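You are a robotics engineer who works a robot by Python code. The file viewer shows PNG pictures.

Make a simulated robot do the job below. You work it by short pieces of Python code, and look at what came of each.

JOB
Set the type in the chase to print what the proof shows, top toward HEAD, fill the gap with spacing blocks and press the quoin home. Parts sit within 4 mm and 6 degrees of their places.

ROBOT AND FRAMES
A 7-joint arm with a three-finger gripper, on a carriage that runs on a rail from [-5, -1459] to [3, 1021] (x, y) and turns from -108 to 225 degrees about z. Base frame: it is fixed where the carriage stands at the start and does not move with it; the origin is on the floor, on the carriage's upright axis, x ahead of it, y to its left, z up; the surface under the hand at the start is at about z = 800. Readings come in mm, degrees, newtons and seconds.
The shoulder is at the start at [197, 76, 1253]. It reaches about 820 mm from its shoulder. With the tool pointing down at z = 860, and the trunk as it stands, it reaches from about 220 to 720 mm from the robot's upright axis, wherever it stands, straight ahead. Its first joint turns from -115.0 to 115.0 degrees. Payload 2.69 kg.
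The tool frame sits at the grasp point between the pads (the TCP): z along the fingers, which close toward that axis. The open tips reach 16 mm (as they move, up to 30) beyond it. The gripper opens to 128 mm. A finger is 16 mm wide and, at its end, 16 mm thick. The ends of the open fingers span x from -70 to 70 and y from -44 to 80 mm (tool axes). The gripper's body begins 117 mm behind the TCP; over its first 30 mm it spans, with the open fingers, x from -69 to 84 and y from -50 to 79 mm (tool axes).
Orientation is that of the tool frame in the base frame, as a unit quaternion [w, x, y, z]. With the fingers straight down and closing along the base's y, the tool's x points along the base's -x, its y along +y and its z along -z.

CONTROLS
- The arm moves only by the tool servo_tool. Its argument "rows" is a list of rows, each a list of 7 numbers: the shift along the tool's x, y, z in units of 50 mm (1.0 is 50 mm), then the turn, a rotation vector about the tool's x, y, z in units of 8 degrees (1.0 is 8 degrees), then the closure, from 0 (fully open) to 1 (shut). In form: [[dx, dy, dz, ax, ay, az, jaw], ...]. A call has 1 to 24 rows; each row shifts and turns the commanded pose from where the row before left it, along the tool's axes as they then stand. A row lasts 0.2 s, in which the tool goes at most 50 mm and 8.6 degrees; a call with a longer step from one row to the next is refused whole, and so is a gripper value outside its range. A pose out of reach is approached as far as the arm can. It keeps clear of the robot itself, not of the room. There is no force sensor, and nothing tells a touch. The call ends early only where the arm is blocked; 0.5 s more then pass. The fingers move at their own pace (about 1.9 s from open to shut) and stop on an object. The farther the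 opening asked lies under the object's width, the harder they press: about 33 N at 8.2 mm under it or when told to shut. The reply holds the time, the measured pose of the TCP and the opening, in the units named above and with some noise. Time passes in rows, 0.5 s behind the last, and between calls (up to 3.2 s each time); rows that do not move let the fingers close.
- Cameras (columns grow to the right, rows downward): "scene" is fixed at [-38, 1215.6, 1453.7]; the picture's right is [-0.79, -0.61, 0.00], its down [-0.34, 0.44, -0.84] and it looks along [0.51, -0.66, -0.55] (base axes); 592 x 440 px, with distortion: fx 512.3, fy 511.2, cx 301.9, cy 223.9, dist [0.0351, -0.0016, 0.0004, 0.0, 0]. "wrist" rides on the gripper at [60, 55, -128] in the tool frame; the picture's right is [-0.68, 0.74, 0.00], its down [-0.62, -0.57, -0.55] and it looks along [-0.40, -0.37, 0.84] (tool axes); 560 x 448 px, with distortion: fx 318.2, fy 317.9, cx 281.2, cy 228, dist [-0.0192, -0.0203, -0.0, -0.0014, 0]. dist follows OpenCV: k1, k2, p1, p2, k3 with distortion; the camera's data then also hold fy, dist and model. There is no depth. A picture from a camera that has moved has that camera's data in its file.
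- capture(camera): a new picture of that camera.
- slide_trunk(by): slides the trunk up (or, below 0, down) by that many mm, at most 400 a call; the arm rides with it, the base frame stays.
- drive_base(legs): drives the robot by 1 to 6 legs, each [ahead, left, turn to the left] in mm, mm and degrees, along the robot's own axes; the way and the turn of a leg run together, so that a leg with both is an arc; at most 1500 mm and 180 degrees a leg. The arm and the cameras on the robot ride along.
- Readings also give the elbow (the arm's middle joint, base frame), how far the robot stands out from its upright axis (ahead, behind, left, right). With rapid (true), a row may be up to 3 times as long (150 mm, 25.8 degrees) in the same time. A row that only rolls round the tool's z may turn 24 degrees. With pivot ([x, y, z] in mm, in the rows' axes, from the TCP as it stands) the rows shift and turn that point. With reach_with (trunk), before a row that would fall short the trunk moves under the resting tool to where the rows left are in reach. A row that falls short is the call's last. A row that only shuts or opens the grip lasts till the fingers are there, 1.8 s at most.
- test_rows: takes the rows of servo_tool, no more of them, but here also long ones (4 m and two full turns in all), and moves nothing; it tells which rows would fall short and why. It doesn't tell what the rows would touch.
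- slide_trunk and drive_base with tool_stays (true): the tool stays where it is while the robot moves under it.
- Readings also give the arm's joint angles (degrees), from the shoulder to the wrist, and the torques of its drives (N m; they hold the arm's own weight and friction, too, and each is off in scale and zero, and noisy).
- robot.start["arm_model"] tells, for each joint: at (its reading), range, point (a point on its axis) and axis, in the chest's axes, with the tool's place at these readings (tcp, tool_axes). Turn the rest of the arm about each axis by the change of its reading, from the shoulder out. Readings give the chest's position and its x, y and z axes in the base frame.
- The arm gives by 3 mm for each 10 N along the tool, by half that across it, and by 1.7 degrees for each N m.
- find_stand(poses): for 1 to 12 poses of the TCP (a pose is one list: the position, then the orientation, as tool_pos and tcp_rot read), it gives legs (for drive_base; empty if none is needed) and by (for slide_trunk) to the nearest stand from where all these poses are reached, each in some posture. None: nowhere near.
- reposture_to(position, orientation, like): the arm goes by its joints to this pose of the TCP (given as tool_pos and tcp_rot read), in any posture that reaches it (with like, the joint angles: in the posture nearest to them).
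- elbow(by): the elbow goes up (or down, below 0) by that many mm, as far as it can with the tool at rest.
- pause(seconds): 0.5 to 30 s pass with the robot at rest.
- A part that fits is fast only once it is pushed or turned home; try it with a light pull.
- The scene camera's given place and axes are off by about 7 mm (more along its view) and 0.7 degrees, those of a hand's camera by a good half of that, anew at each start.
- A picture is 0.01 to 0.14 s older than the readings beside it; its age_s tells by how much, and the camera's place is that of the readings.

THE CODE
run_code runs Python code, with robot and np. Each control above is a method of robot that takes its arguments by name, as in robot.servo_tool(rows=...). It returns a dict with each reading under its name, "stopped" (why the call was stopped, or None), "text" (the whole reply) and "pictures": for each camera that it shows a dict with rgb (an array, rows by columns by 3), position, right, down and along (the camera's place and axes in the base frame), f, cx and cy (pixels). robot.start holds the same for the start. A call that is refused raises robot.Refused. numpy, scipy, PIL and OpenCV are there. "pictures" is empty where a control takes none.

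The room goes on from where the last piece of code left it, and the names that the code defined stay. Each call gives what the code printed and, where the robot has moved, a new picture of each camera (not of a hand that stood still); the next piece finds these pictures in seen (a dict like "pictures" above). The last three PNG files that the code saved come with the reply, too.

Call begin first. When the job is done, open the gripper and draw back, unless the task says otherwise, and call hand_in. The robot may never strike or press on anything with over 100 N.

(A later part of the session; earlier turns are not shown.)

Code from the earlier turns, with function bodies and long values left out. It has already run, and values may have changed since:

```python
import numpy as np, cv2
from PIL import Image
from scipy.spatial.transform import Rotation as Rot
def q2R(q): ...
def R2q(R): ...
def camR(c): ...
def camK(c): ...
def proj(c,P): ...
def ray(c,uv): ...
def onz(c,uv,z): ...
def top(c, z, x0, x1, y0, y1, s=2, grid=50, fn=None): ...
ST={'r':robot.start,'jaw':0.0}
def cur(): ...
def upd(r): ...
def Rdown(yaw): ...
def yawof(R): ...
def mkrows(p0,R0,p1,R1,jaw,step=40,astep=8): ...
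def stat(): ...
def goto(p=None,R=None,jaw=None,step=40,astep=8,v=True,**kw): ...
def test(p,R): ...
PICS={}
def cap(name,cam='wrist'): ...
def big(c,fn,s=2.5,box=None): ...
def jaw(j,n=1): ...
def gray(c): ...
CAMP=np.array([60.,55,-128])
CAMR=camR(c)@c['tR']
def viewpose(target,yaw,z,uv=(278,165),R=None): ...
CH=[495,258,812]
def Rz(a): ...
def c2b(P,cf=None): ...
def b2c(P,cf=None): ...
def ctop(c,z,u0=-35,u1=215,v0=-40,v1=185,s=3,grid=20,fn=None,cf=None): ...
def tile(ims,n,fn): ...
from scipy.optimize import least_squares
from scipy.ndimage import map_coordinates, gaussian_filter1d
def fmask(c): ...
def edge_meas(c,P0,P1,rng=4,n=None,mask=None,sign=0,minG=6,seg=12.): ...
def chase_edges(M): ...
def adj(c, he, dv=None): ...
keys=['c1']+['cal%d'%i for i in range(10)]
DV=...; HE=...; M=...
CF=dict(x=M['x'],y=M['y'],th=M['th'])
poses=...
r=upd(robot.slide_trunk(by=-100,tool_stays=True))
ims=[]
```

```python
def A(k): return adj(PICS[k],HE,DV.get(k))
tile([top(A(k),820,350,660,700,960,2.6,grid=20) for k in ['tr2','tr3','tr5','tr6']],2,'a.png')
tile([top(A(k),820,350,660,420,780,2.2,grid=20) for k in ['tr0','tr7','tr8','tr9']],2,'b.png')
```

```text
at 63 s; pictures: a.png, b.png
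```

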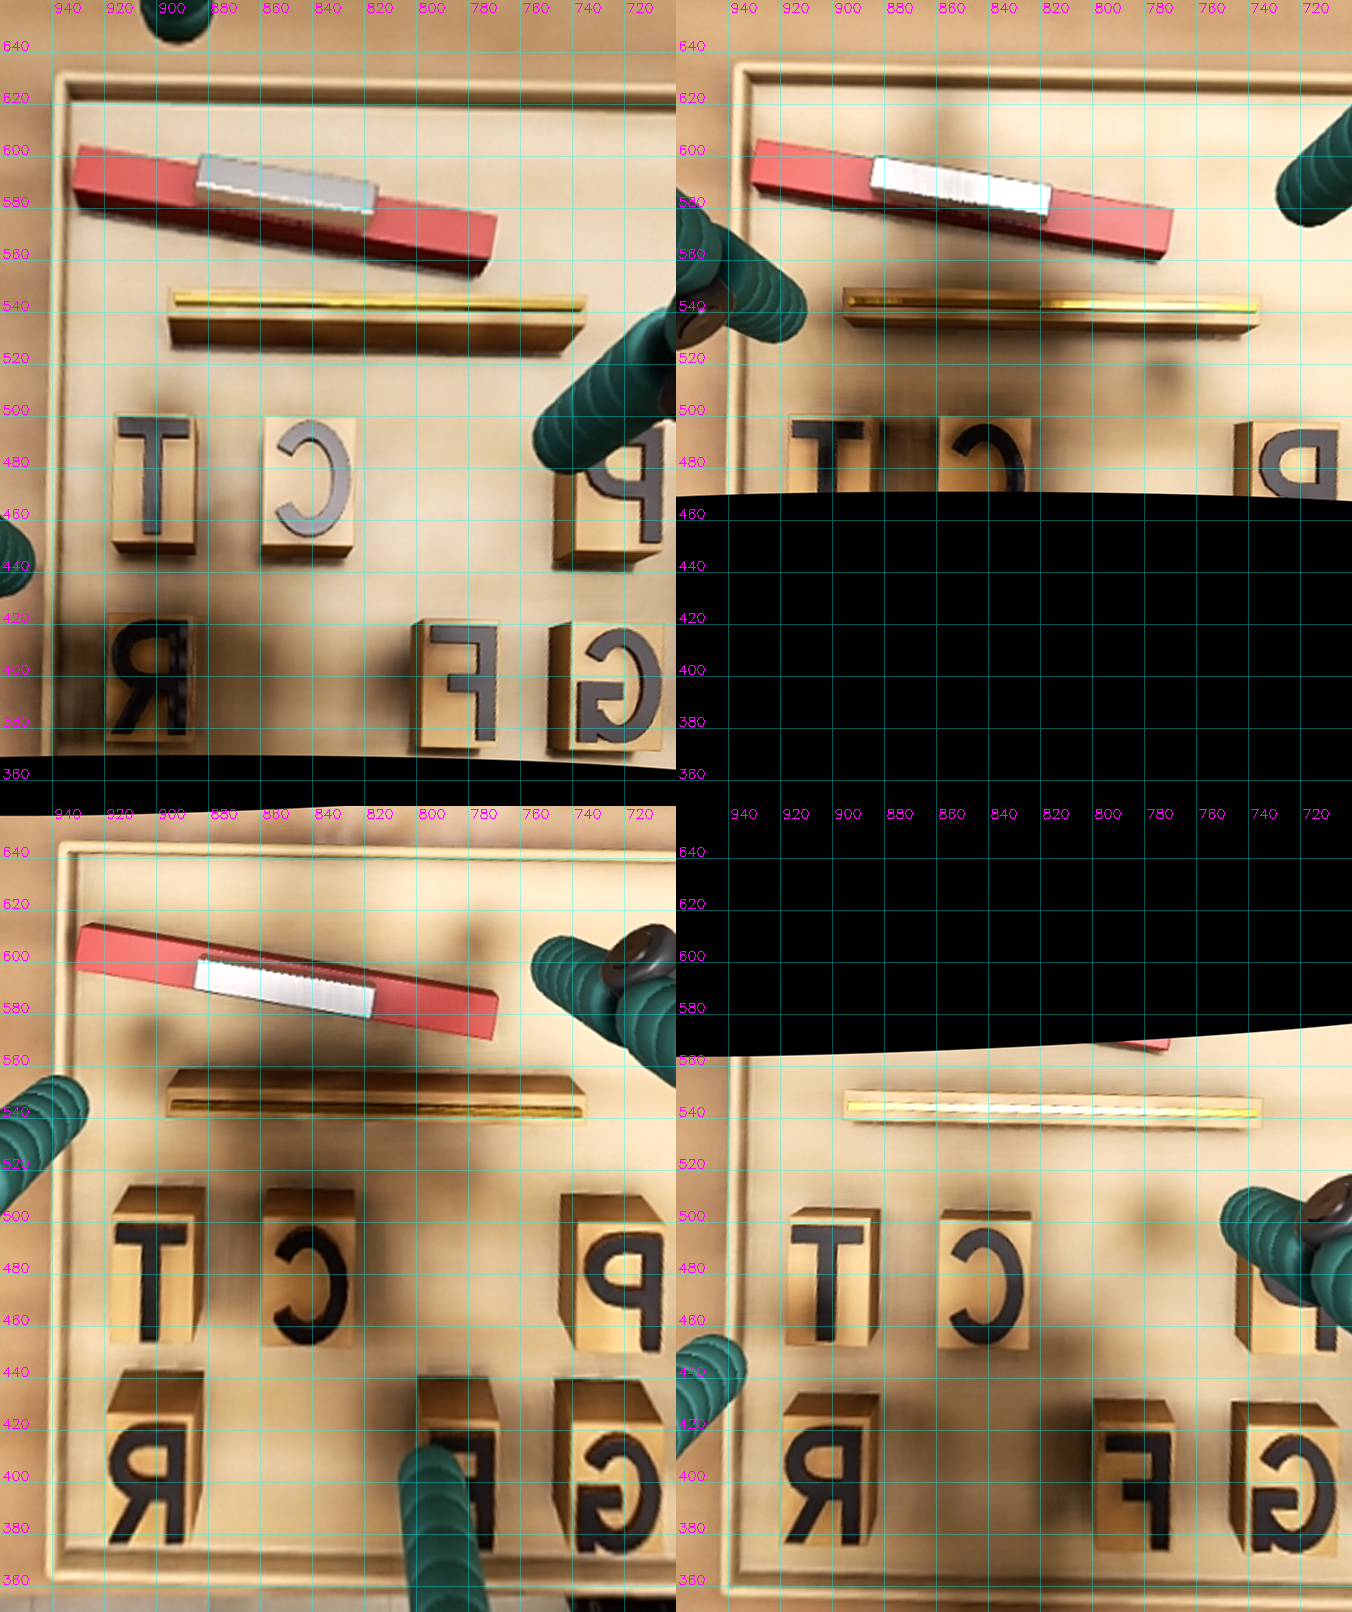

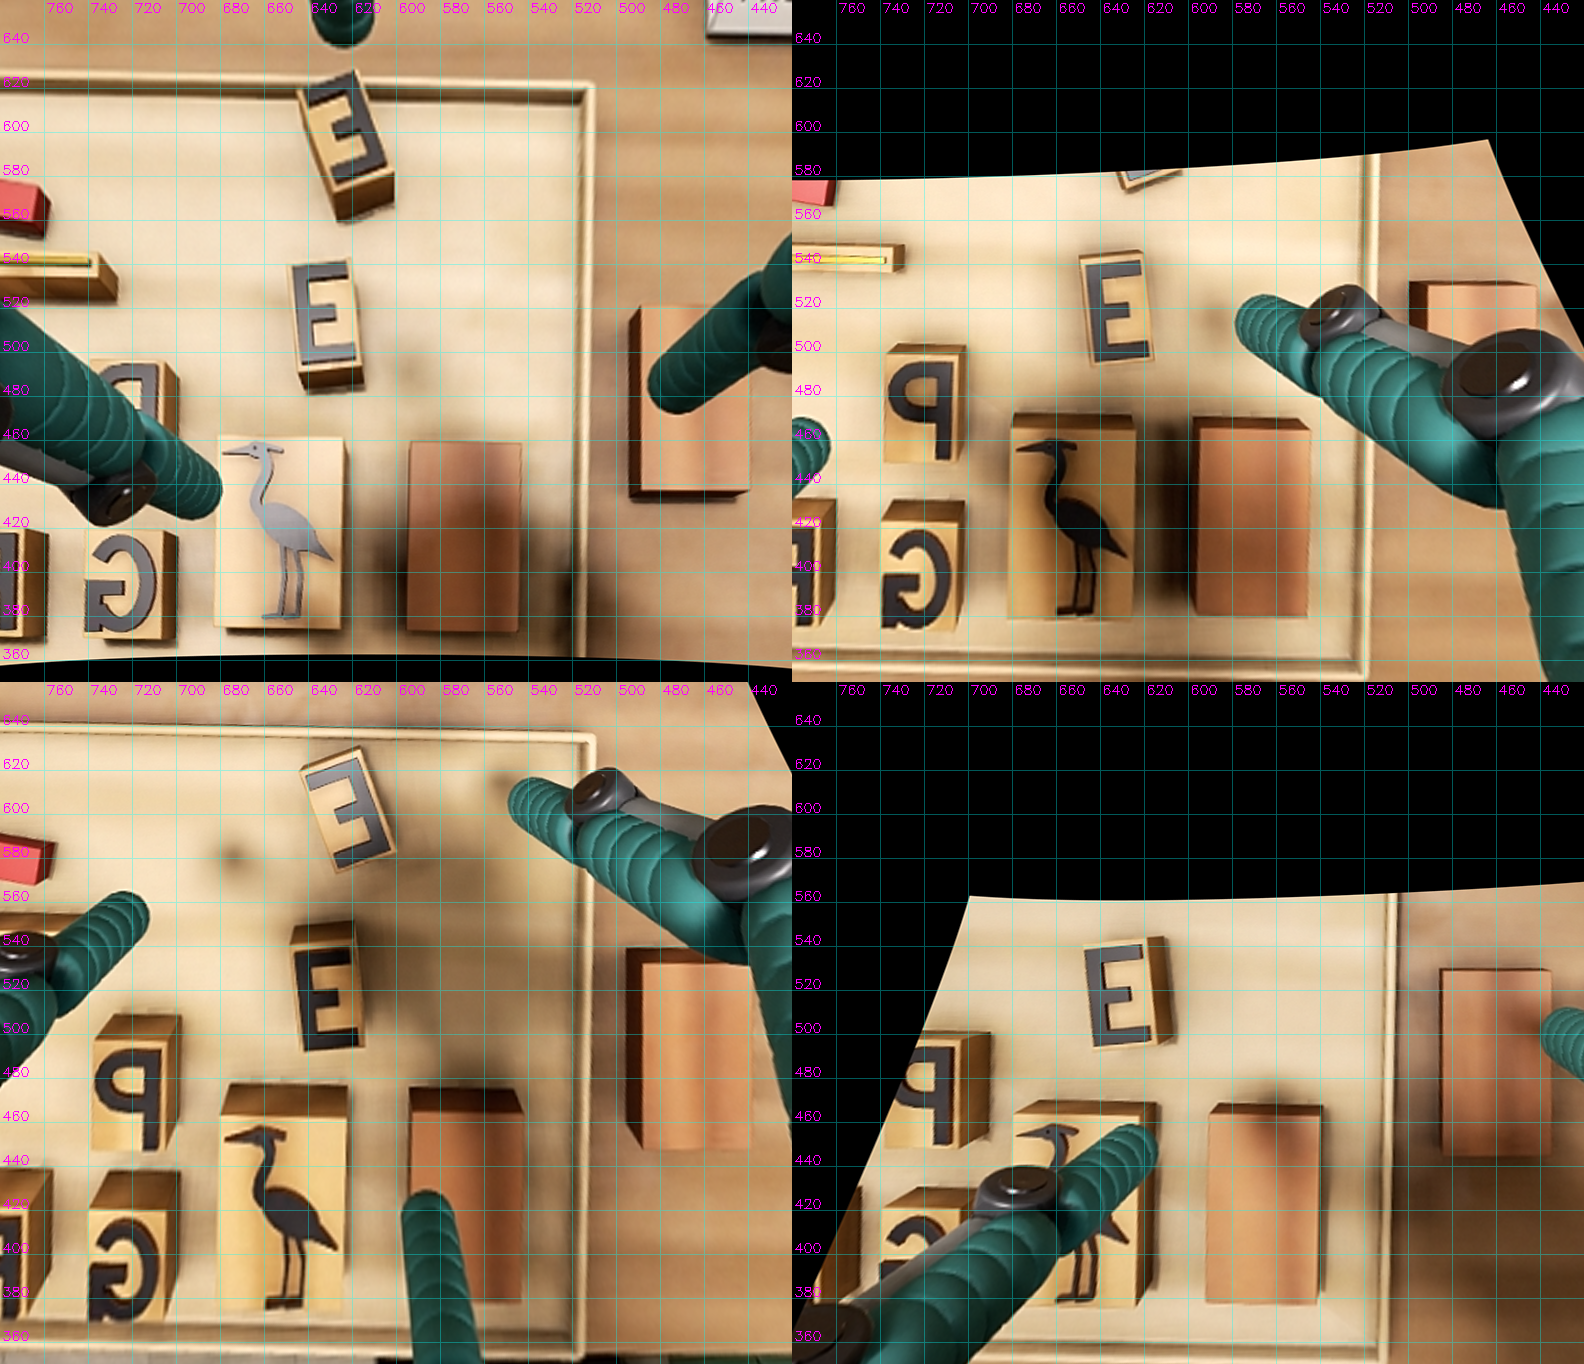

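```python
# box: x,y,th (direction of its long axis 'l', deg), w,l,zt,zb
BX={'T':[477,902,-1,31,50,819,798],'R':[400,902,-1,34,50,819,798],'G':[396.5,722,-1,36,50,819,798],
'E1':[519,632,5,28,50,819,798],'E2':[602,622,20,28,50,819,798],'Hn':[420,653,-1,58,87,819,798],
'S1':[420,569,-1,51,87,813,798],'S2':[483,463,-1,51,87,810,795],'Ru':[543,816,89.2,12,161,819,798],
'C':[476,841,-1,35,50,819,798],'F':[397,783,-1,29,50,819,798],'P':[473,721,-1,33,50,819,798],
'Q':[587,851,80.5,14,167,809,798],'Qh':[589,850,80.5,12,69,819,809]}
BX={k:np.array(v,float) for k,v in BX.items()}
def corners(b):
    x,y,th,w,l,zt,zb=b; R=Rz(th)[:2,:2]
    c=np.array([[l,w],[-l,w],[-l,-w],[l,-w]])/2@R.T+[x,y]
    return np.r_[np.c_[c,np.full(4,zt)],np.c_[c,np.full(4,zb)]]
EDG=[(0,1),(1,2),(2,3),(3,0),(4,5),(5,6),(6,7),(7,4),(0,4),(1,5),(2,6),(3,7)]
def vis_edges(b,cp,minang=0.12):
    C=corners(b); ctr=C.mean(0); fv=[]
    for i in range(4):
        m=(C[i]+C[(i+1)%4])/2; n=m-ctr; n[2]=0; n/=np.linalg.norm(n); d=cp-m
        fv.append(n@d/np.linalg.norm(d))
    out=[]
    for i in range(4):
        if not(0<fv[i]<minang): out.append(i)
        if fv[i]>minang: out.append(4+i)
        if max(fv[i],fv[i-1])>0.25 and min(fv[i],fv[i-1])<0: out.append(8+i)
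    return out
def draw(c,boxes,s=2.5,col=(0,255,0),im=None):
    im=cv2.resize(c['rgb'],None,fx=s,fy=s,interpolation=cv2.INTER_CUBIC) if im is None else im
    for b in boxes:
        C=corners(b); px=(proj(c,C)+.5)*s-.5
        if px.min()<-2000: continue
        for e in set(vis_edges(b,c['position'],0))|{0,1,2,3}:
            i,j=EDG[e]; cv2.line(im,tuple((px[i]*16).astype(int)),tuple((px[j]*16).astype(int)),col,1,cv2.LINE_AA,4)
    return im
def box_obs(c,b,rng,mask,toponly=False,seg=10):
    C=corners(b);L=[]
    for e in vis_edges(b,c['position']):
        if toponly and e>3: continue
        i,j=EDG[e]; d=C[j]-C[i]; ln=np.linalg.norm(d); m=min(2/ln,.2)
        for t,px,nn,G in edge_meas(c,C[i]+m*d,C[j]-m*d,rng,mask=mask,minG=4,seg=seg):
            L.append((e,m+t*(1-2*m),*px,*nn))
    return np.array(L).reshape(-1,6)
EA=np.array(EDG)
def box_res(c,b,o):
    if len(o)==0: return np.zeros(0)
    C=corners(b); e=EA[o[:,0].astype(int)]
    P=C[e[:,0]]+o[:,1:2]*(C[e[:,1]]-C[e[:,0]])
    return ((proj(c,P)-o[:,2:4])*o[:,4:6]).sum(1)
def rob(r,s=0.6): r=r/s; return np.sign(r)*np.sqrt(2*np.log1p(r*r/2))
tk=['tr%d'%i for i in range(10)]
for k in tk: PICS[k]['mask']=fmask(PICS[k]); DV[k]=np.zeros(6)
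bn=list(BX)
B0={k:v.copy() for k,v in BX.items()}
for rng in [3,2,1.5,1.2]:
    obs={(k,n):box_obs(A(k),BX[n],rng,PICS[k]['mask']) for k in tk for n in bn}
    def res(x,raw=False):
        out=[];pri=[]
        for i,k in enumerate(tk):
            dv=x[7*len(bn)+6*i:][:6]; c=adj(PICS[k],HE,dv); pri.append(dv/np.array([.7,.7,.7,.15,.15,.15]))
            for j,n in enumerate(bn): out.append(box_res(c,x[7*j:7*j+7],obs[k,n]))
        r=np.concatenate(out)
        if raw: return r
        return np.concatenate([rob(r)*.5]+pri+[(x[7*j:7*j+7]-B0[n])/5 for j,n in enumerate(bn)])
    x=np.r_[np.concatenate([BX[n] for n in bn]),np.concatenate([DV[k] for k in tk])]
    s=least_squares(res,x,max_nfev=12); x=s.x
    for j,n in enumerate(bn): BX[n]=x[7*j:7*j+7]
    for i,k in enumerate(tk): DV[k]=x[7*len(bn)+6*i:][:6]
    print(np.median(abs(res(x,True))))
np.set_printoptions(suppress=True,linewidth=150)
for n in bn: print(n,BX[n].round(1))
for k in tk: print(k,DV[k].round(2))
Image.fromarray(draw(A('tr5'),BX.values(),3)).save('a.png');Image.fromarray(draw(A('tr1'),BX.values(),3)).save('b.png')
```

```text
0.29857509624150813
0.2593633313946866
0.23339539349456123
0.20920449387743925
T [476.2 901.4  -1.1  31.2  49.1 818.4 799.1]
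R [399.4 903.1  -1.1  33.6  49.6 819.1 799.7]
G [395.9 722.9  -1.   35.3  49.5 818.7 799.3]
E1 [518.4 630.4   6.   27.6  48.7 819.3 796.9]
E2 [602.6 621.4  19.6  29.9  48.7 818.5 798.9]
Hn [419.6 652.4  -1.   57.4  87.4 818.8 799.5]
S1 [418.1 567.4  -1.1  51.9  87.5 815.4 799.9]
S2 [484.2 462.5  -0.4  52.8  87.2 810.8 796.3]
Ru [542.4 815.3  88.9  10.7 161.7 817.7 795.6]
C [475.1 841.6  -1.1  35.5  49.4 818.6 799.1]
F [397.2 783.7  -0.9  27.6  49.7 820.1 797.2]
P [472.9 721.4  -1.   33.6  49.3 818.8 799.3]
Q [586.9 850.4  80.3  14.5 167.9 812.3 797.6]
Qh [588.6 850.2  80.3  12.1  69.  820.7 811.6]
tr0 [ 0.96 -0.82  0.   -0.16 -0.13 -0.03]
tr1 [ 0.05  0.84  0.67  0.04 -0.08  0.03]
tr2 [-0.15  0.39  0.21  0.05 -0.03 -0.01]
tr3 [-0.09 -0.03  0.1  -0.05  0.06 -0.07]
tr4 [ 0.83  0.38 -0.44  0.07 -0.06 -0.02]
tr5 [-1.39 -0.17 -0.65  0.09  0.03 -0.03]
tr6 [-0.49 -0.09 -0.5   0.06  0.05  0.05]
tr7 [-0.36 -0.63  1.1   0.04  0.08 -0.03]
tr8 [ 0.58 -0.11 -0.57  0.02 -0.14 -0.12]
tr9 [ 0.14  0.3  -0.25 -0.04 -0.06 -0.03]
at 63 s; pictures: a.png, b.png
```

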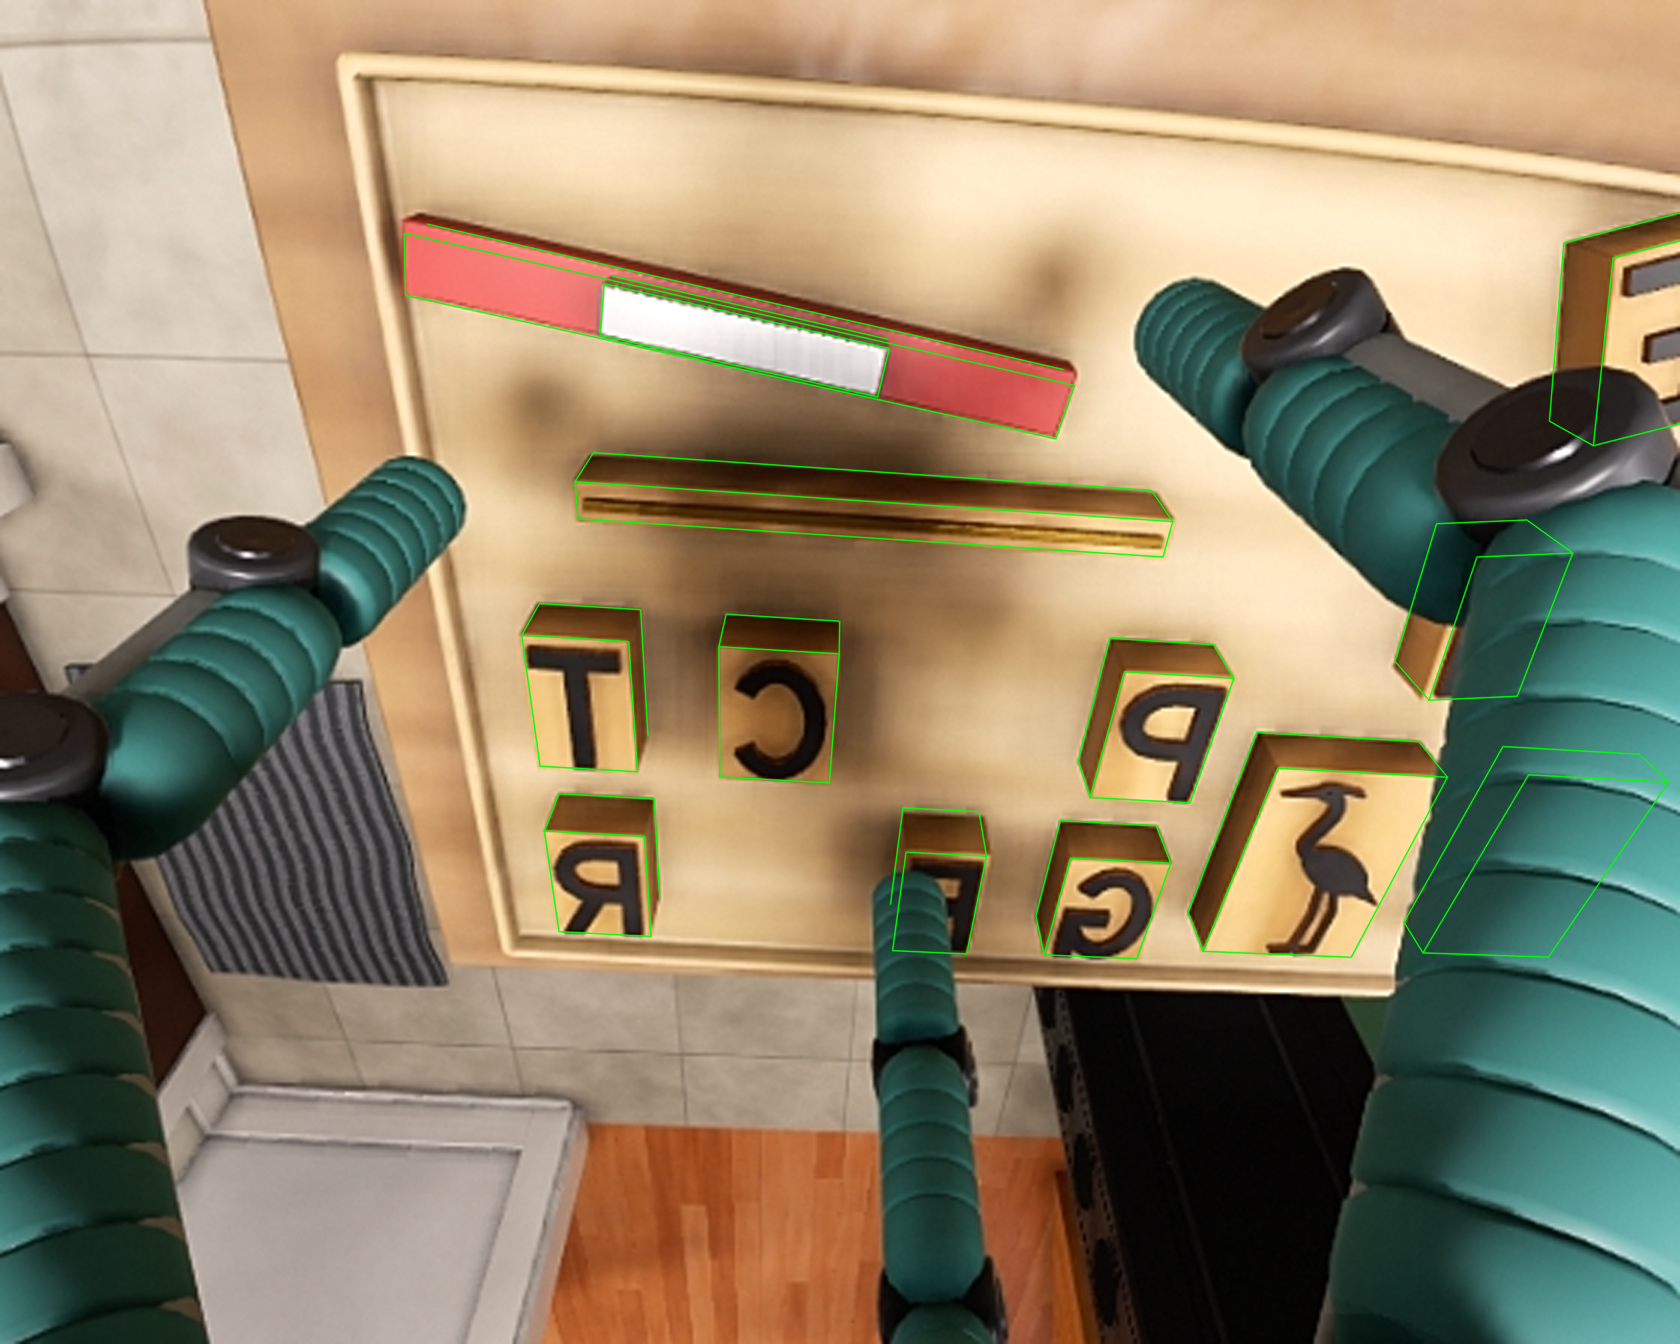

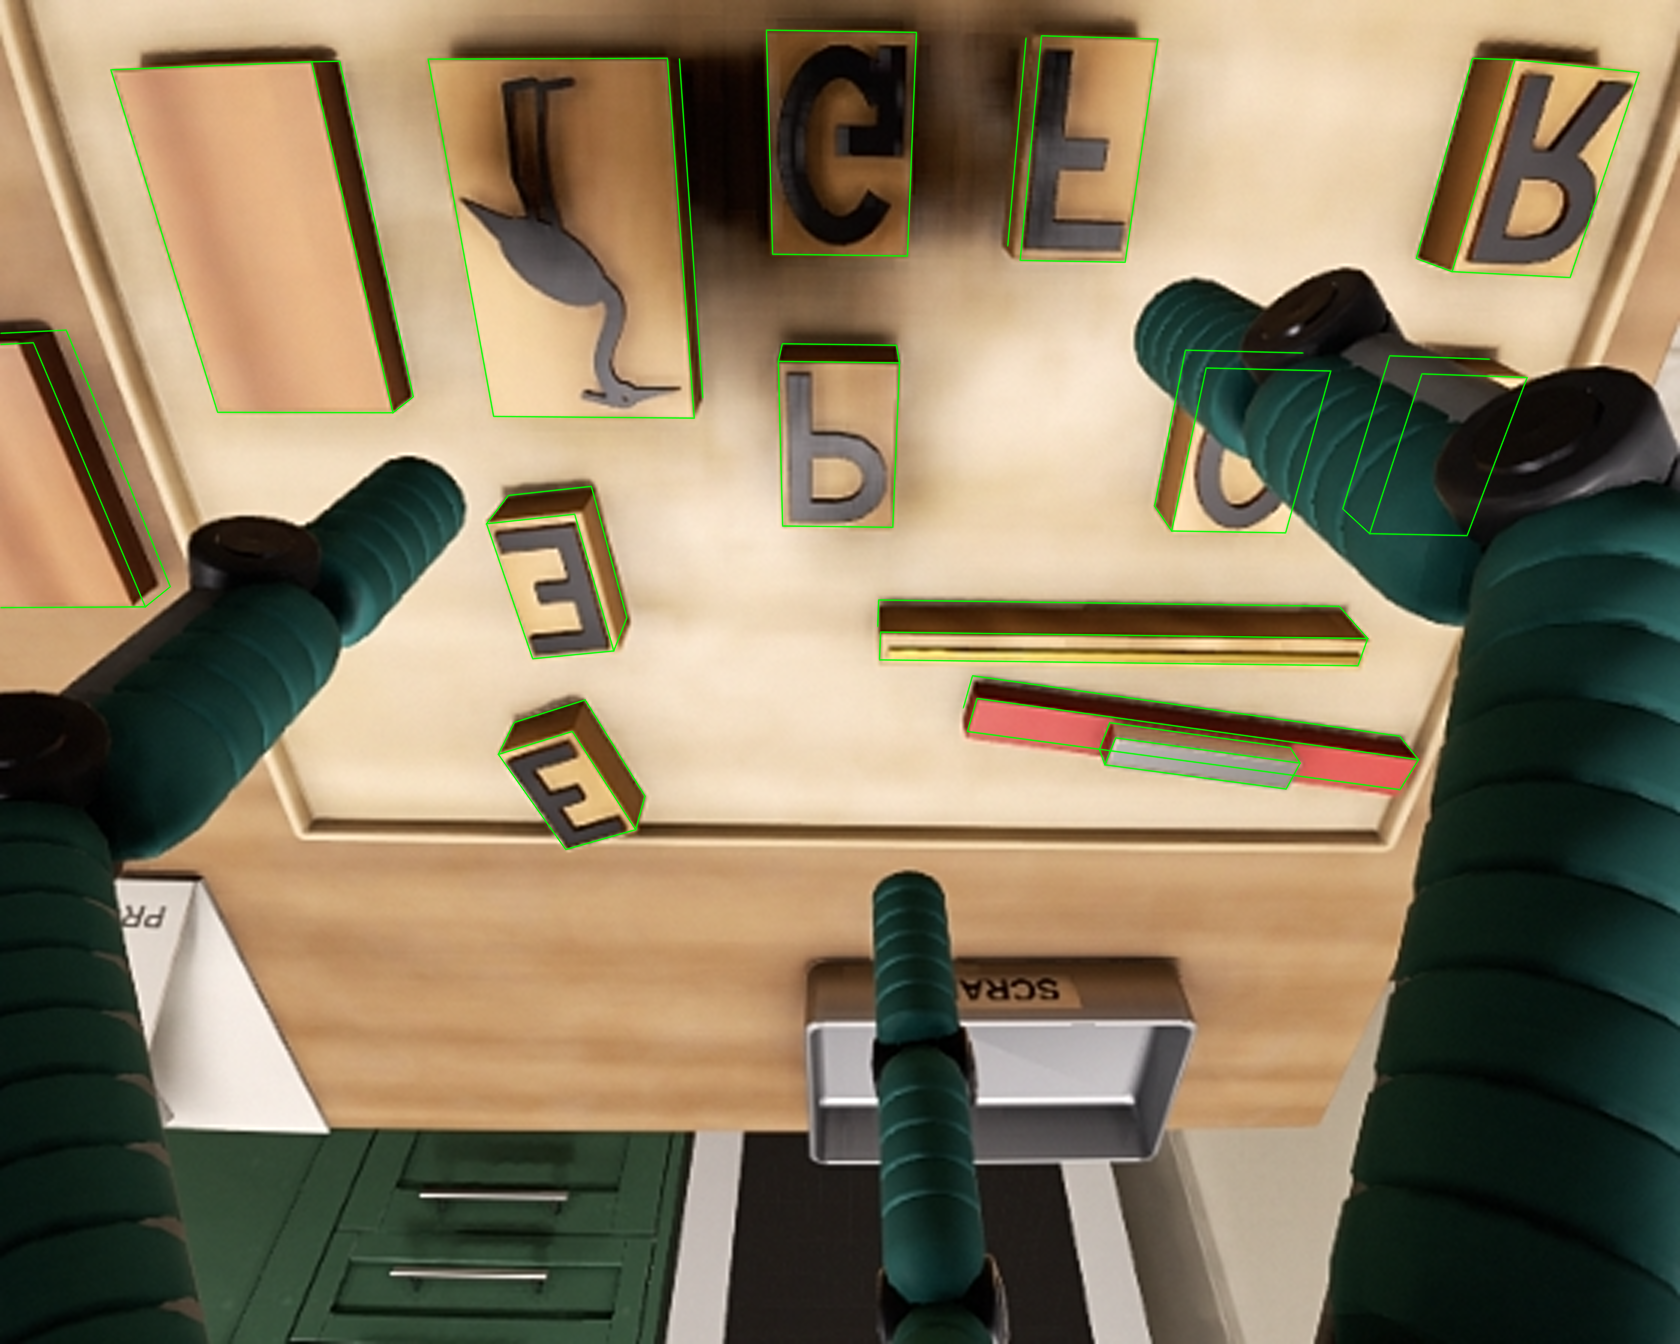

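```python
c=PICS['j0.25']
def toolcam(he):
    c=adj(PICS['j0.25'],he); o=dict(c)
    o['position']=np.array([60.,55,-128])+CAMR.T@he[:3]
    R=Rot.from_rotvec(np.radians(he[3:6])).as_matrix()@CAMR0
    o['right'],o['down'],o['along']=R; return o
# mean camera mount over all pictures
Rs=[camR(PICS[k])@PICS[k]['tR'] for k in keys+tk]; ps=[PICS[k]['tR'].T@(PICS[k]['position']-PICS[k]['tp']) for k in keys+tk]
CAMR0=Rot.from_matrix(Rs).mean().as_matrix(); print(CAMR0,np.mean(ps,0),np.std(ps,0))
print(np.degrees(np.array([Rot.from_matrix(R@CAMR0.T).as_rotvec() for R in Rs])).std(0))
print(np.round(ps,1))
TC=toolcam(HE); print(TC['position'])
ims=[]
for k,w in [('j0.00',127.9),('j0.25',96),('j0.50',63.6),('j0.65',44.8),('j0.80',25.8),('j1.00',2.2)]:
    zt=30-(60-np.sqrt(60**2-((w-52)/2)**2))
    for ang in [90,-30,210]:
        rho=w/2+8; ctr=np.array([rho*np.cos(np.radians(ang)),rho*np.sin(np.radians(ang)),0])
        p=proj(TC,ctr+[0,0,zt-8])[0]; x0,y0=int(p[0])-30,int(p[1])-30; s=5
        im=cv2.resize(PICS[k]['rgb'][y0:y0+60,x0:x0+60],None,fx=s,fy=s,interpolation=cv2.INTER_CUBIC)
        t=np.linspace(0,6.283,40)
        for z,col in [(zt,(255,0,0)),(zt-8,(255,255,0))]:
            px=(proj(TC,ctr+np.c_[8*np.cos(t),8*np.sin(t),np.full(40,z)])-[x0,y0]+.5)*s-.5
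            cv2.polylines(im,[(px*16).astype(np.int32)],True,col,1,cv2.LINE_AA,4)
        ims.append(im)
tile(ims,6,'a.png')
```

```text
[[-0.67650043  0.73644221  0.0001803 ]
 [-0.61595537 -0.56568623 -0.54826824]
 [-0.40366588 -0.37101476  0.83630252]] [  59.42533711   54.37478105 -127.72201076] [1.11689217 1.01245383 0.92368287]
[0.08295853 0.07895863 0.08309735]
[[  61.9   55.3 -128.8]
 [  60.6   55.5 -126.9]
 [  59.7   53.5 -127.8]
 [  59.8   52.7 -127.2]
 [  57.3   53.3 -127.3]
 [  58.1   53.7 -129.2]
 [  60.6   54.7 -127.2]
 [  59.5   54.9 -126.7]
 [  58.4   55.4 -126.4]
 [  58.2   55.3 -128. ]
 [  60.    55.1 -127.1]
 [  59.    56.1 -128.4]
 [  60.7   54.4 -127.1]
 [  60.2   55.  -128. ]
 [  59.3   55.5 -127.5]
 [  61.    53.  -128.9]
 [  59.5   54.7 -128.5]
 [  58.6   53.6 -128.9]
 [  59.    53.1 -125.5]
 [  58.4   52.7 -128.2]
 [  58.2   54.4 -128.4]]
[  60.50823261   57.64014475 -128.54972026]
at 63 s; pictures: a.png
```

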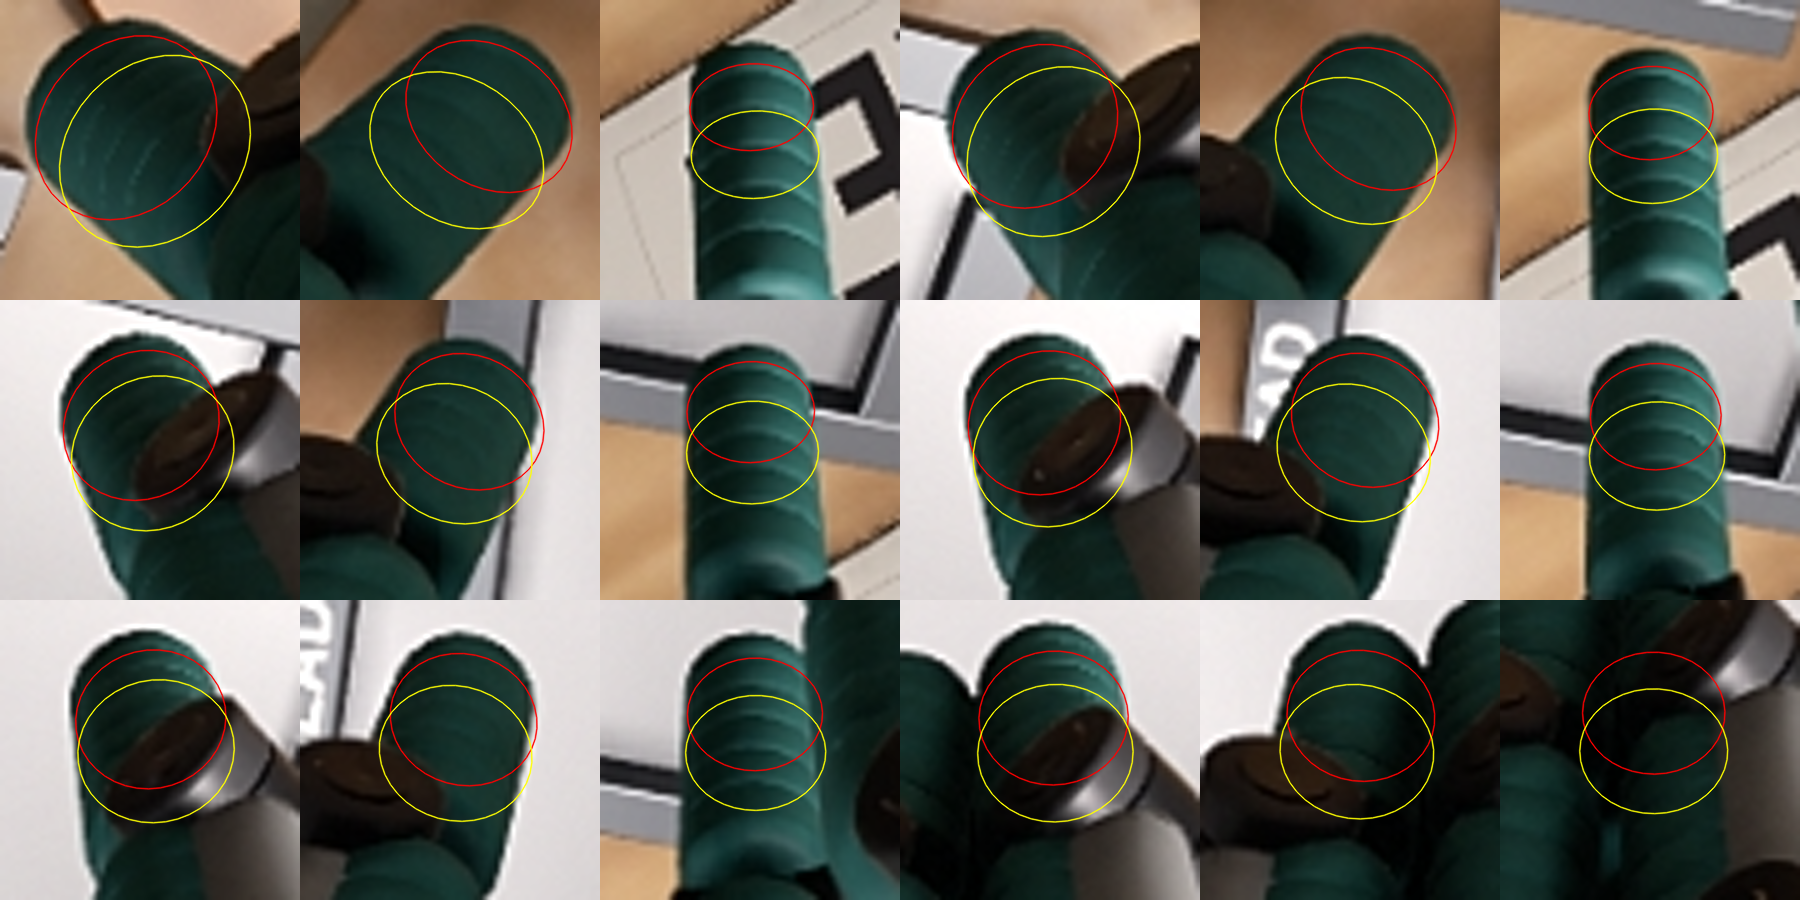

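```python
from scipy.spatial import ConvexHull
FJ=[('j0.00',127.9),('j0.25',96),('j0.50',63.6),('j0.65',44.8),('j0.80',25.8),('j1.00',2.2)]
def fpts(w,ang,zt,r,re,drho=0):
    rho=w/2+8+drho; ctr=np.array([rho*np.cos(np.radians(ang)),rho*np.sin(np.radians(ang)),0])
    t=np.linspace(0,2*np.pi,72,endpoint=False); P=[]
    for a in np.linspace(0,np.pi/2,7):
        rr=r-re+re*np.cos(a); P.append(np.c_[rr*np.cos(t),rr*np.sin(t),np.full(72,zt-re+re*np.sin(a))])
    P.append(np.c_[r*np.cos(t),r*np.sin(t),np.full(72,zt-18)])
    return np.vstack(P)+ctr
def tcam(dp,he):
    o=dict(TC); o['position']=np.array([60.,55,-128])+CAMR0.T@he[:3]+dp
    o['right'],o['down'],o['along']=Rot.from_rotvec(np.radians(he[3:6])).as_matrix()@CAMR0
    return o
# measure silhouette by rays from tip centre
FO=[]
for i,(k,w) in enumerate(FJ):
    zt=33-(60-np.sqrt(60**2-((w-52)/2)**2)); img=PICS[k]['rgb'].astype(np.float32)
    ch=img[...,0]
    for ang in [90,-30,210]:
        if w<10 and ang==210: continue
        P=fpts(w,ang,zt,8,1); px=proj(TC,P); ctr=proj(TC,P[:72].mean(0))[0]; back=proj(TC,P[-72:].mean(0))[0]
        a0=np.arctan2(*(ctr-back)[::-1]); lim=95 if w>10 else 50
        for da in np.radians(np.arange(-lim,lim+1,10)):
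            n=np.array([np.cos(a0+da),np.sin(a0+da)]); j=np.argmax(px[:-72]@n); p=px[j]
            ds=np.arange(-4,4.01,.25); S=p+ds[:,None]*n
            pr=map_coordinates(ch,[S[:,1],S[:,0]],order=1); g=gaussian_filter1d(pr,2,order=1); j=np.argmax(g)
            if g[j]>6 and 1<j<len(ds)-2 and pr[0]<60:
                off=ds[j]+0.25*0.5*(g[j-1]-g[j+1])/(g[j-1]-2*g[j]+g[j+1]); FO.append((i,ang,*(p+off*n),*n))
FO=np.array(FO); print(len(FO))
def fres(x,re,raw=False):
    cam=tcam(np.r_[x[6:8],0],HE+np.r_[0,0,0,x[10:13]]); out=[]
    for i,(k,w) in enumerate(FJ):
        for ang in [90,-30,210]:
            o=FO[(FO[:,0]==i)&(FO[:,1]==ang)]
            if len(o)==0: continue
            px=proj(cam,fpts(w,ang,x[i],x[8],re,x[9])[:-72]); n=o[:,4:6]
            out.append((px@n.T).max(0)-(o[:,2:4]*n).sum(1))
    r=np.concatenate(out)
    return r if raw else np.r_[rob(r,.4)*.5,x[6:8]/1.5,(x[8]-8)/.3,x[9]/.3,x[10:13]/.2]
for re in [0.1,2,4,6,7.9]:
    s=least_squares(fres,np.r_[19,28,33,33,32,28,0,0,8,0,0,0,0],args=(re,),diff_step=1e-3)
    print(re,round(s.cost,1),np.median(abs(fres(s.x,re,True))).round(2),s.x.round(2))
im=robot.start['pictures']['scene']['rgb']
# proof frame corners (scene px) -> rectify
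src=np.float32([[190+248/5,30+298/5],[190+604/5,30+168/5],[190+775/5,30+612/5],[190+468/5,30+798/5]])-0.4
Hh=cv2.getPerspectiveTransform(src,np.float32([[60,60],[760,60],[760,720],[60,720]]))
Image.fromarray(cv2.warpPerspective(im,Hh,(820,780),flags=cv2.INTER_CUBIC)).save('a.png')
```

```text
305
0.1 22.9 0.19 [18.86 27.81 31.84 32.5  31.89 29.06 -0.77 -0.06  7.8  -0.01  0.15  0.01 -0.15]
2 20.4 0.16 [20.33 29.32 33.37 34.07 33.46 30.62 -0.94 -0.1   7.84  0.01  0.09  0.04 -0.14]
4 19.1 0.16 [21.94 30.98 35.06 35.79 35.2  32.32 -1.11 -0.14  7.88  0.04  0.02  0.07 -0.14]
6 19.1 0.16 [23.55 32.63 36.73 37.49 36.9  34.   -1.25 -0.19  7.92  0.06 -0.04  0.08 -0.14]
7.9 20.2 0.17 [25.1  34.19 38.32 39.09 38.51 35.59 -1.37 -0.24  7.94  0.09 -0.09  0.1  -0.14]
at 63 s; pictures: a.png
```

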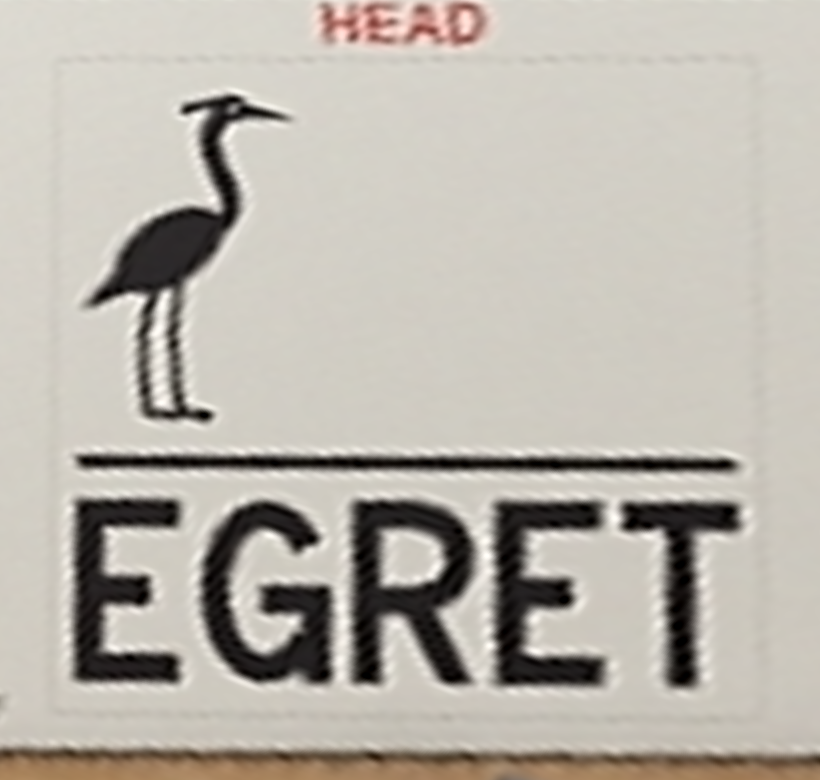

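```python
s=least_squares(fres,np.r_[19,28,33,33,32,28,0,0,8,0,0,0,0],args=(2.5,),diff_step=1e-3)
FX=s.x; print(FX.round(2))
TC=tcam(np.r_[FX[6:8],0],HE+np.r_[0,0,0,FX[10:13]])
MP=np.array(TC['position']); MR=camR(TC)
def nomtool(c):
    # tool pose implied by the picture's camera data
    R=camR(c).T@CAMR0; return np.array(c['position'])-R@CAMP,R
def camat(c,p,R):
    o=dict(c); o['position']=p+R@MP; o['right'],o['down'],o['along']=MR@R.T; o['p']=p; o['R']=R; return o
def N(c):
    p,R=nomtool(c); return camat(c,(2*p+c['tp'])/3,R)
def shift(c,dv):
    return camat(c,c['p']+dv[:3],Rot.from_rotvec(np.radians(dv[3:6])).as_matrix()@c['R'])
def occl(c,boxes,grow=5):
    m=np.zeros(c['rgb'].shape[:2],np.uint8)
    for b in boxes:
        b=np.array(b,float).copy(); b[5]+=2.5; px=proj(c,corners(b))
        if px.min()<-2000: continue
        cv2.fillConvexPoly(m,cv2.convexHull(px.astype(np.int32)),1)
    return cv2.dilate(m,np.ones((grow,grow),np.uint8))
def loc(c,boxes=(),v=False,rngs=(4,2.5,1.5),init=None):
    c0=N(c); mask=fmask(c); dv=np.zeros(6) if init is None else init; E=np.array(chase_edges(M))
    for rng in rngs:
        cc=shift(c0,dv); m=mask|occl(cc,boxes); L=[]
        for ei,(p,q) in enumerate(E):
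            for t,px,nn,G in edge_meas(cc,p,q,rng,mask=m,seg=8): L.append((ei,t,*px,*nn))
        o=np.array(L); e=E[o[:,0].astype(int)]; P=e[:,0]+o[:,1:2]*(e[:,1]-e[:,0])
        f=lambda d:((proj(shift(c0,d),P)-o[:,2:4])*o[:,4:6]).sum(1)
        s=least_squares(lambda d:np.r_[rob(f(d))*.5,d/np.array([1,1,1,.15,.15,.15])],dv); dv=s.x
    if v: print(' loc n',len(o),'med',np.median(abs(f(dv))).round(2),'dv',dv.round(2))
    return shift(c0,dv)
def cpose(c):
    return np.r_[b2c(c['p'])[0],(yawof(c['R'])-CF['th']+180)%360-180,np.degrees((c['R'][:,2]@Rz(CF['th']))[:2])]
goto([480,500,990],Rdown(-55))
r=upd(robot.drive_base(legs=[[0,-90,0]])); stat()
P0=c2b([95,75,930])[0]
goto(P0,Rdown(CF['th']),jaw=0.65)
def rel(d=(0,0,0),w=(0,0,0),n=1,frame='c',hold=0):
    # shift d (chase frame 'c' or base 'b'), turn w (deg, same frame), in n rows
    p,R=cur(); F=Rz(CF['th']) if frame=='c' else np.eye(3)
    dt=R.T@F@np.array(d,float)/n; wt=R.T@F@np.array(w,float)/n
    rows=[[*map(float,dt/50),*map(float,wt/8),float(ST['jaw'])]]*n+[[0,0,0,0,0,0,float(ST['jaw'])]]*hold
    return upd(robot.servo_tool(rows=rows))
for d in [(0,0,0),(0,0,-20),(0,0,-20),(0,0,-20),(2,0,0),(2,0,0),(-2,0,0),(-2,0,0),(0,1,0),(0,1,0),(0,-1,0),(0,-1,0),(0,0,0),(0,0,0)]:
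    r=rel(d,hold=1); c=loc(cap('x')); print(d,cpose(c).round(2),b2c(r['tool_pos'])[0].round(1),b2c(nomtool(c)[0])[0].round(1))
stat()
```

```text
[20.73 29.74 33.79 34.51 33.9  31.05 -0.98 -0.11  7.85  0.02  0.08  0.05 -0.14]
t 65.4 pos [480.2 502.9 992.2] yaw -54.6 zax [-0.004  0.002 -1.   ] w 128.0 J [-62.9, 80.5, 29.2, 104.2, -14.5, 54.5, 22.7] base [3.6, 469.7, 0.3]
t 66.8 pos [479.5 414.3 992.6] yaw -54.7 zax [-0.002  0.001 -1.   ] w 128.0 J [-62.9, 80.5, 29.2, 104.2, -14.5, 54.5, 22.9] base [1.4, 384.0, 0.2]
t 72.5 pos [496.2 262.3 928.9] yaw 124.8 zax [-0.002 -0.004 -1.   ] w 44.4 J [-32.4, 66.4, 36.8, 107.5, -11.1, 41.5, -169.2] base [1.4, 383.6, 0.2]
(0, 0, 0) [ 95.89  75.59 928.79  -0.06  -0.1    0.11] [ 94.8  74.8 929. ] [ 96.6  77.7 929.6]
(0, 0, -20) [ 95.9   75.84 908.46  -0.07  -0.14   0.06] [ 96.6  74.7 909.4] [ 96.6  77.9 909.3]
(0, 0, -20) [ 94.89  74.47 887.56  -0.06  -0.1    0.09] [ 94.2  74.  887.7] [ 95.6  76.6 888.4]
(0, 0, -20) [ 96.57  73.74 868.19  -0.1   -0.07   0.08] [ 96.   73.2 868.8] [ 97.3  75.8 869. ]
(2, 0, 0) [ 97.47  74.61 868.06  -0.08  -0.18   0.07] [ 97.3  73.3 868.6] [ 98.2  76.7 868.9]
(2, 0, 0) [100.23  74.33 867.98  -0.02  -0.15   0.22] [100.2  72.8 869.1] [100.9  76.4 868.8]
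(-2, 0, 0) [ 98.02  75.16 867.96  -0.06  -0.16   0.04] [ 96.9  74.3 868.2] [ 98.7  77.2 868.8]
(-2, 0, 0) [ 96.34  74.83 867.77   0.03  -0.06   0.1 ] [ 94.6  75.1 868.9] [ 97.   76.9 868.6]
(0, 1, 0) [ 96.49  76.14 867.99  -0.07  -0.18   0.03] [ 94.8  74.8 869.1] [ 97.2  78.2 868.8]
(0, 1, 0) [ 96.37  77.05 868.03  -0.07  -0.2    0.12] [ 95.8  75.8 868.8] [ 97.1  79.1 868.9]
(0, -1, 0) [ 96.28  76.02 867.9   -0.05  -0.11   0.12] [ 95.6  75.7 867.9] [ 97.   78.1 868.8]
(0, -1, 0) [ 96.32  75.85 867.85  -0.03  -0.11   0.11] [ 95.6  75.5 867.9] [ 97.   77.9 868.7]
(0, 0, 0) [ 96.31  75.89 867.88  -0.03  -0.12   0.12] [ 95.6  75.6 867.9] [ 97.   78.  868.7]
(0, 0, 0) [ 96.3   75.87 867.87  -0.03  -0.11   0.11] [ 95.6  75.6 867.9] [ 97.   78.  868.7]
t 80.7 pos [495.  262.6 867.9] yaw 124.8 zax [-0.002 -0.004 -1.   ] w 44.4 J [-33.1, 67.3, 46.2, 107.6, -8.2, 30.3, -166.2] base [1.4, 383.6, 0.2]
at 81 s; pictures: scene, wrist
```

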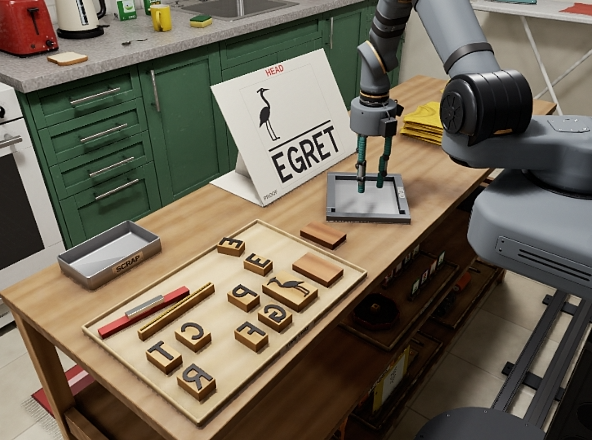

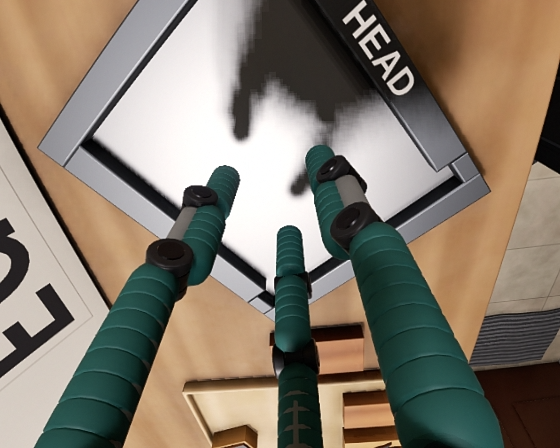

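```python
def tool():
    c=cap('x'); p,R=nomtool(c); return p,R
jaw(0.0)
goto(c2b([95,75,960])[0],Rdown(CF['th']),v=False)
def tilt(yaw,ax,deg): return Rot.from_rotvec(np.radians(deg)*np.array(ax,float)).as_matrix()@Rdown(yaw)
V=[(Rdown(100),930,(278,150)),(Rdown(60),1000,(278,100)),(tilt(42,[0,1,0],25),960,(278,190)),(tilt(42,[0,1,0],-15),980,(278,150)),
   (tilt(0,[1,0,0],22),970,(278,160)),(tilt(-50,[1,0,0],-22),970,(278,160)),(Rdown(-55),905,(278,150)),(tilt(-100,[0,1,0],-15),960,(278,160)),(Rdown(-20),1060,(200,90))]
ims=[]
for i,(R,z,uv) in enumerate(V):
    p,R=viewpose(CH,0,z,uv=uv,R=R); print(p.round(0))
    if p[0]>545: print('skip'); continue
    goto(p,R,v=False); upd(robot.pause(seconds=0.5))
    c=cap('cb%d'%i); c['mask']=fmask(c); ims.append(c['rgb'])
tile(ims,3,'a.png'); stat()
```

```text
[490. 254. 930.]
[ 511.  266. 1000.]
[507. 262. 960.]
[420. 262. 980.]
[474. 219. 970.]
[500. 366. 970.]
[497. 255. 905.]
[478. 271. 960.]
[ 582.  285. 1060.]
skip
t 100.7 pos [477.2 273.8 961.2] yaw -99.6 zax [ 0.255 -0.004 -0.967] w 127.8 J [-50.1, 93.6, 29.4, 115.2, 15.3, 30.6, 28.8] base [1.4, 383.6, 0.2]
at 101 s; pictures: scene, wrist, a.png
```

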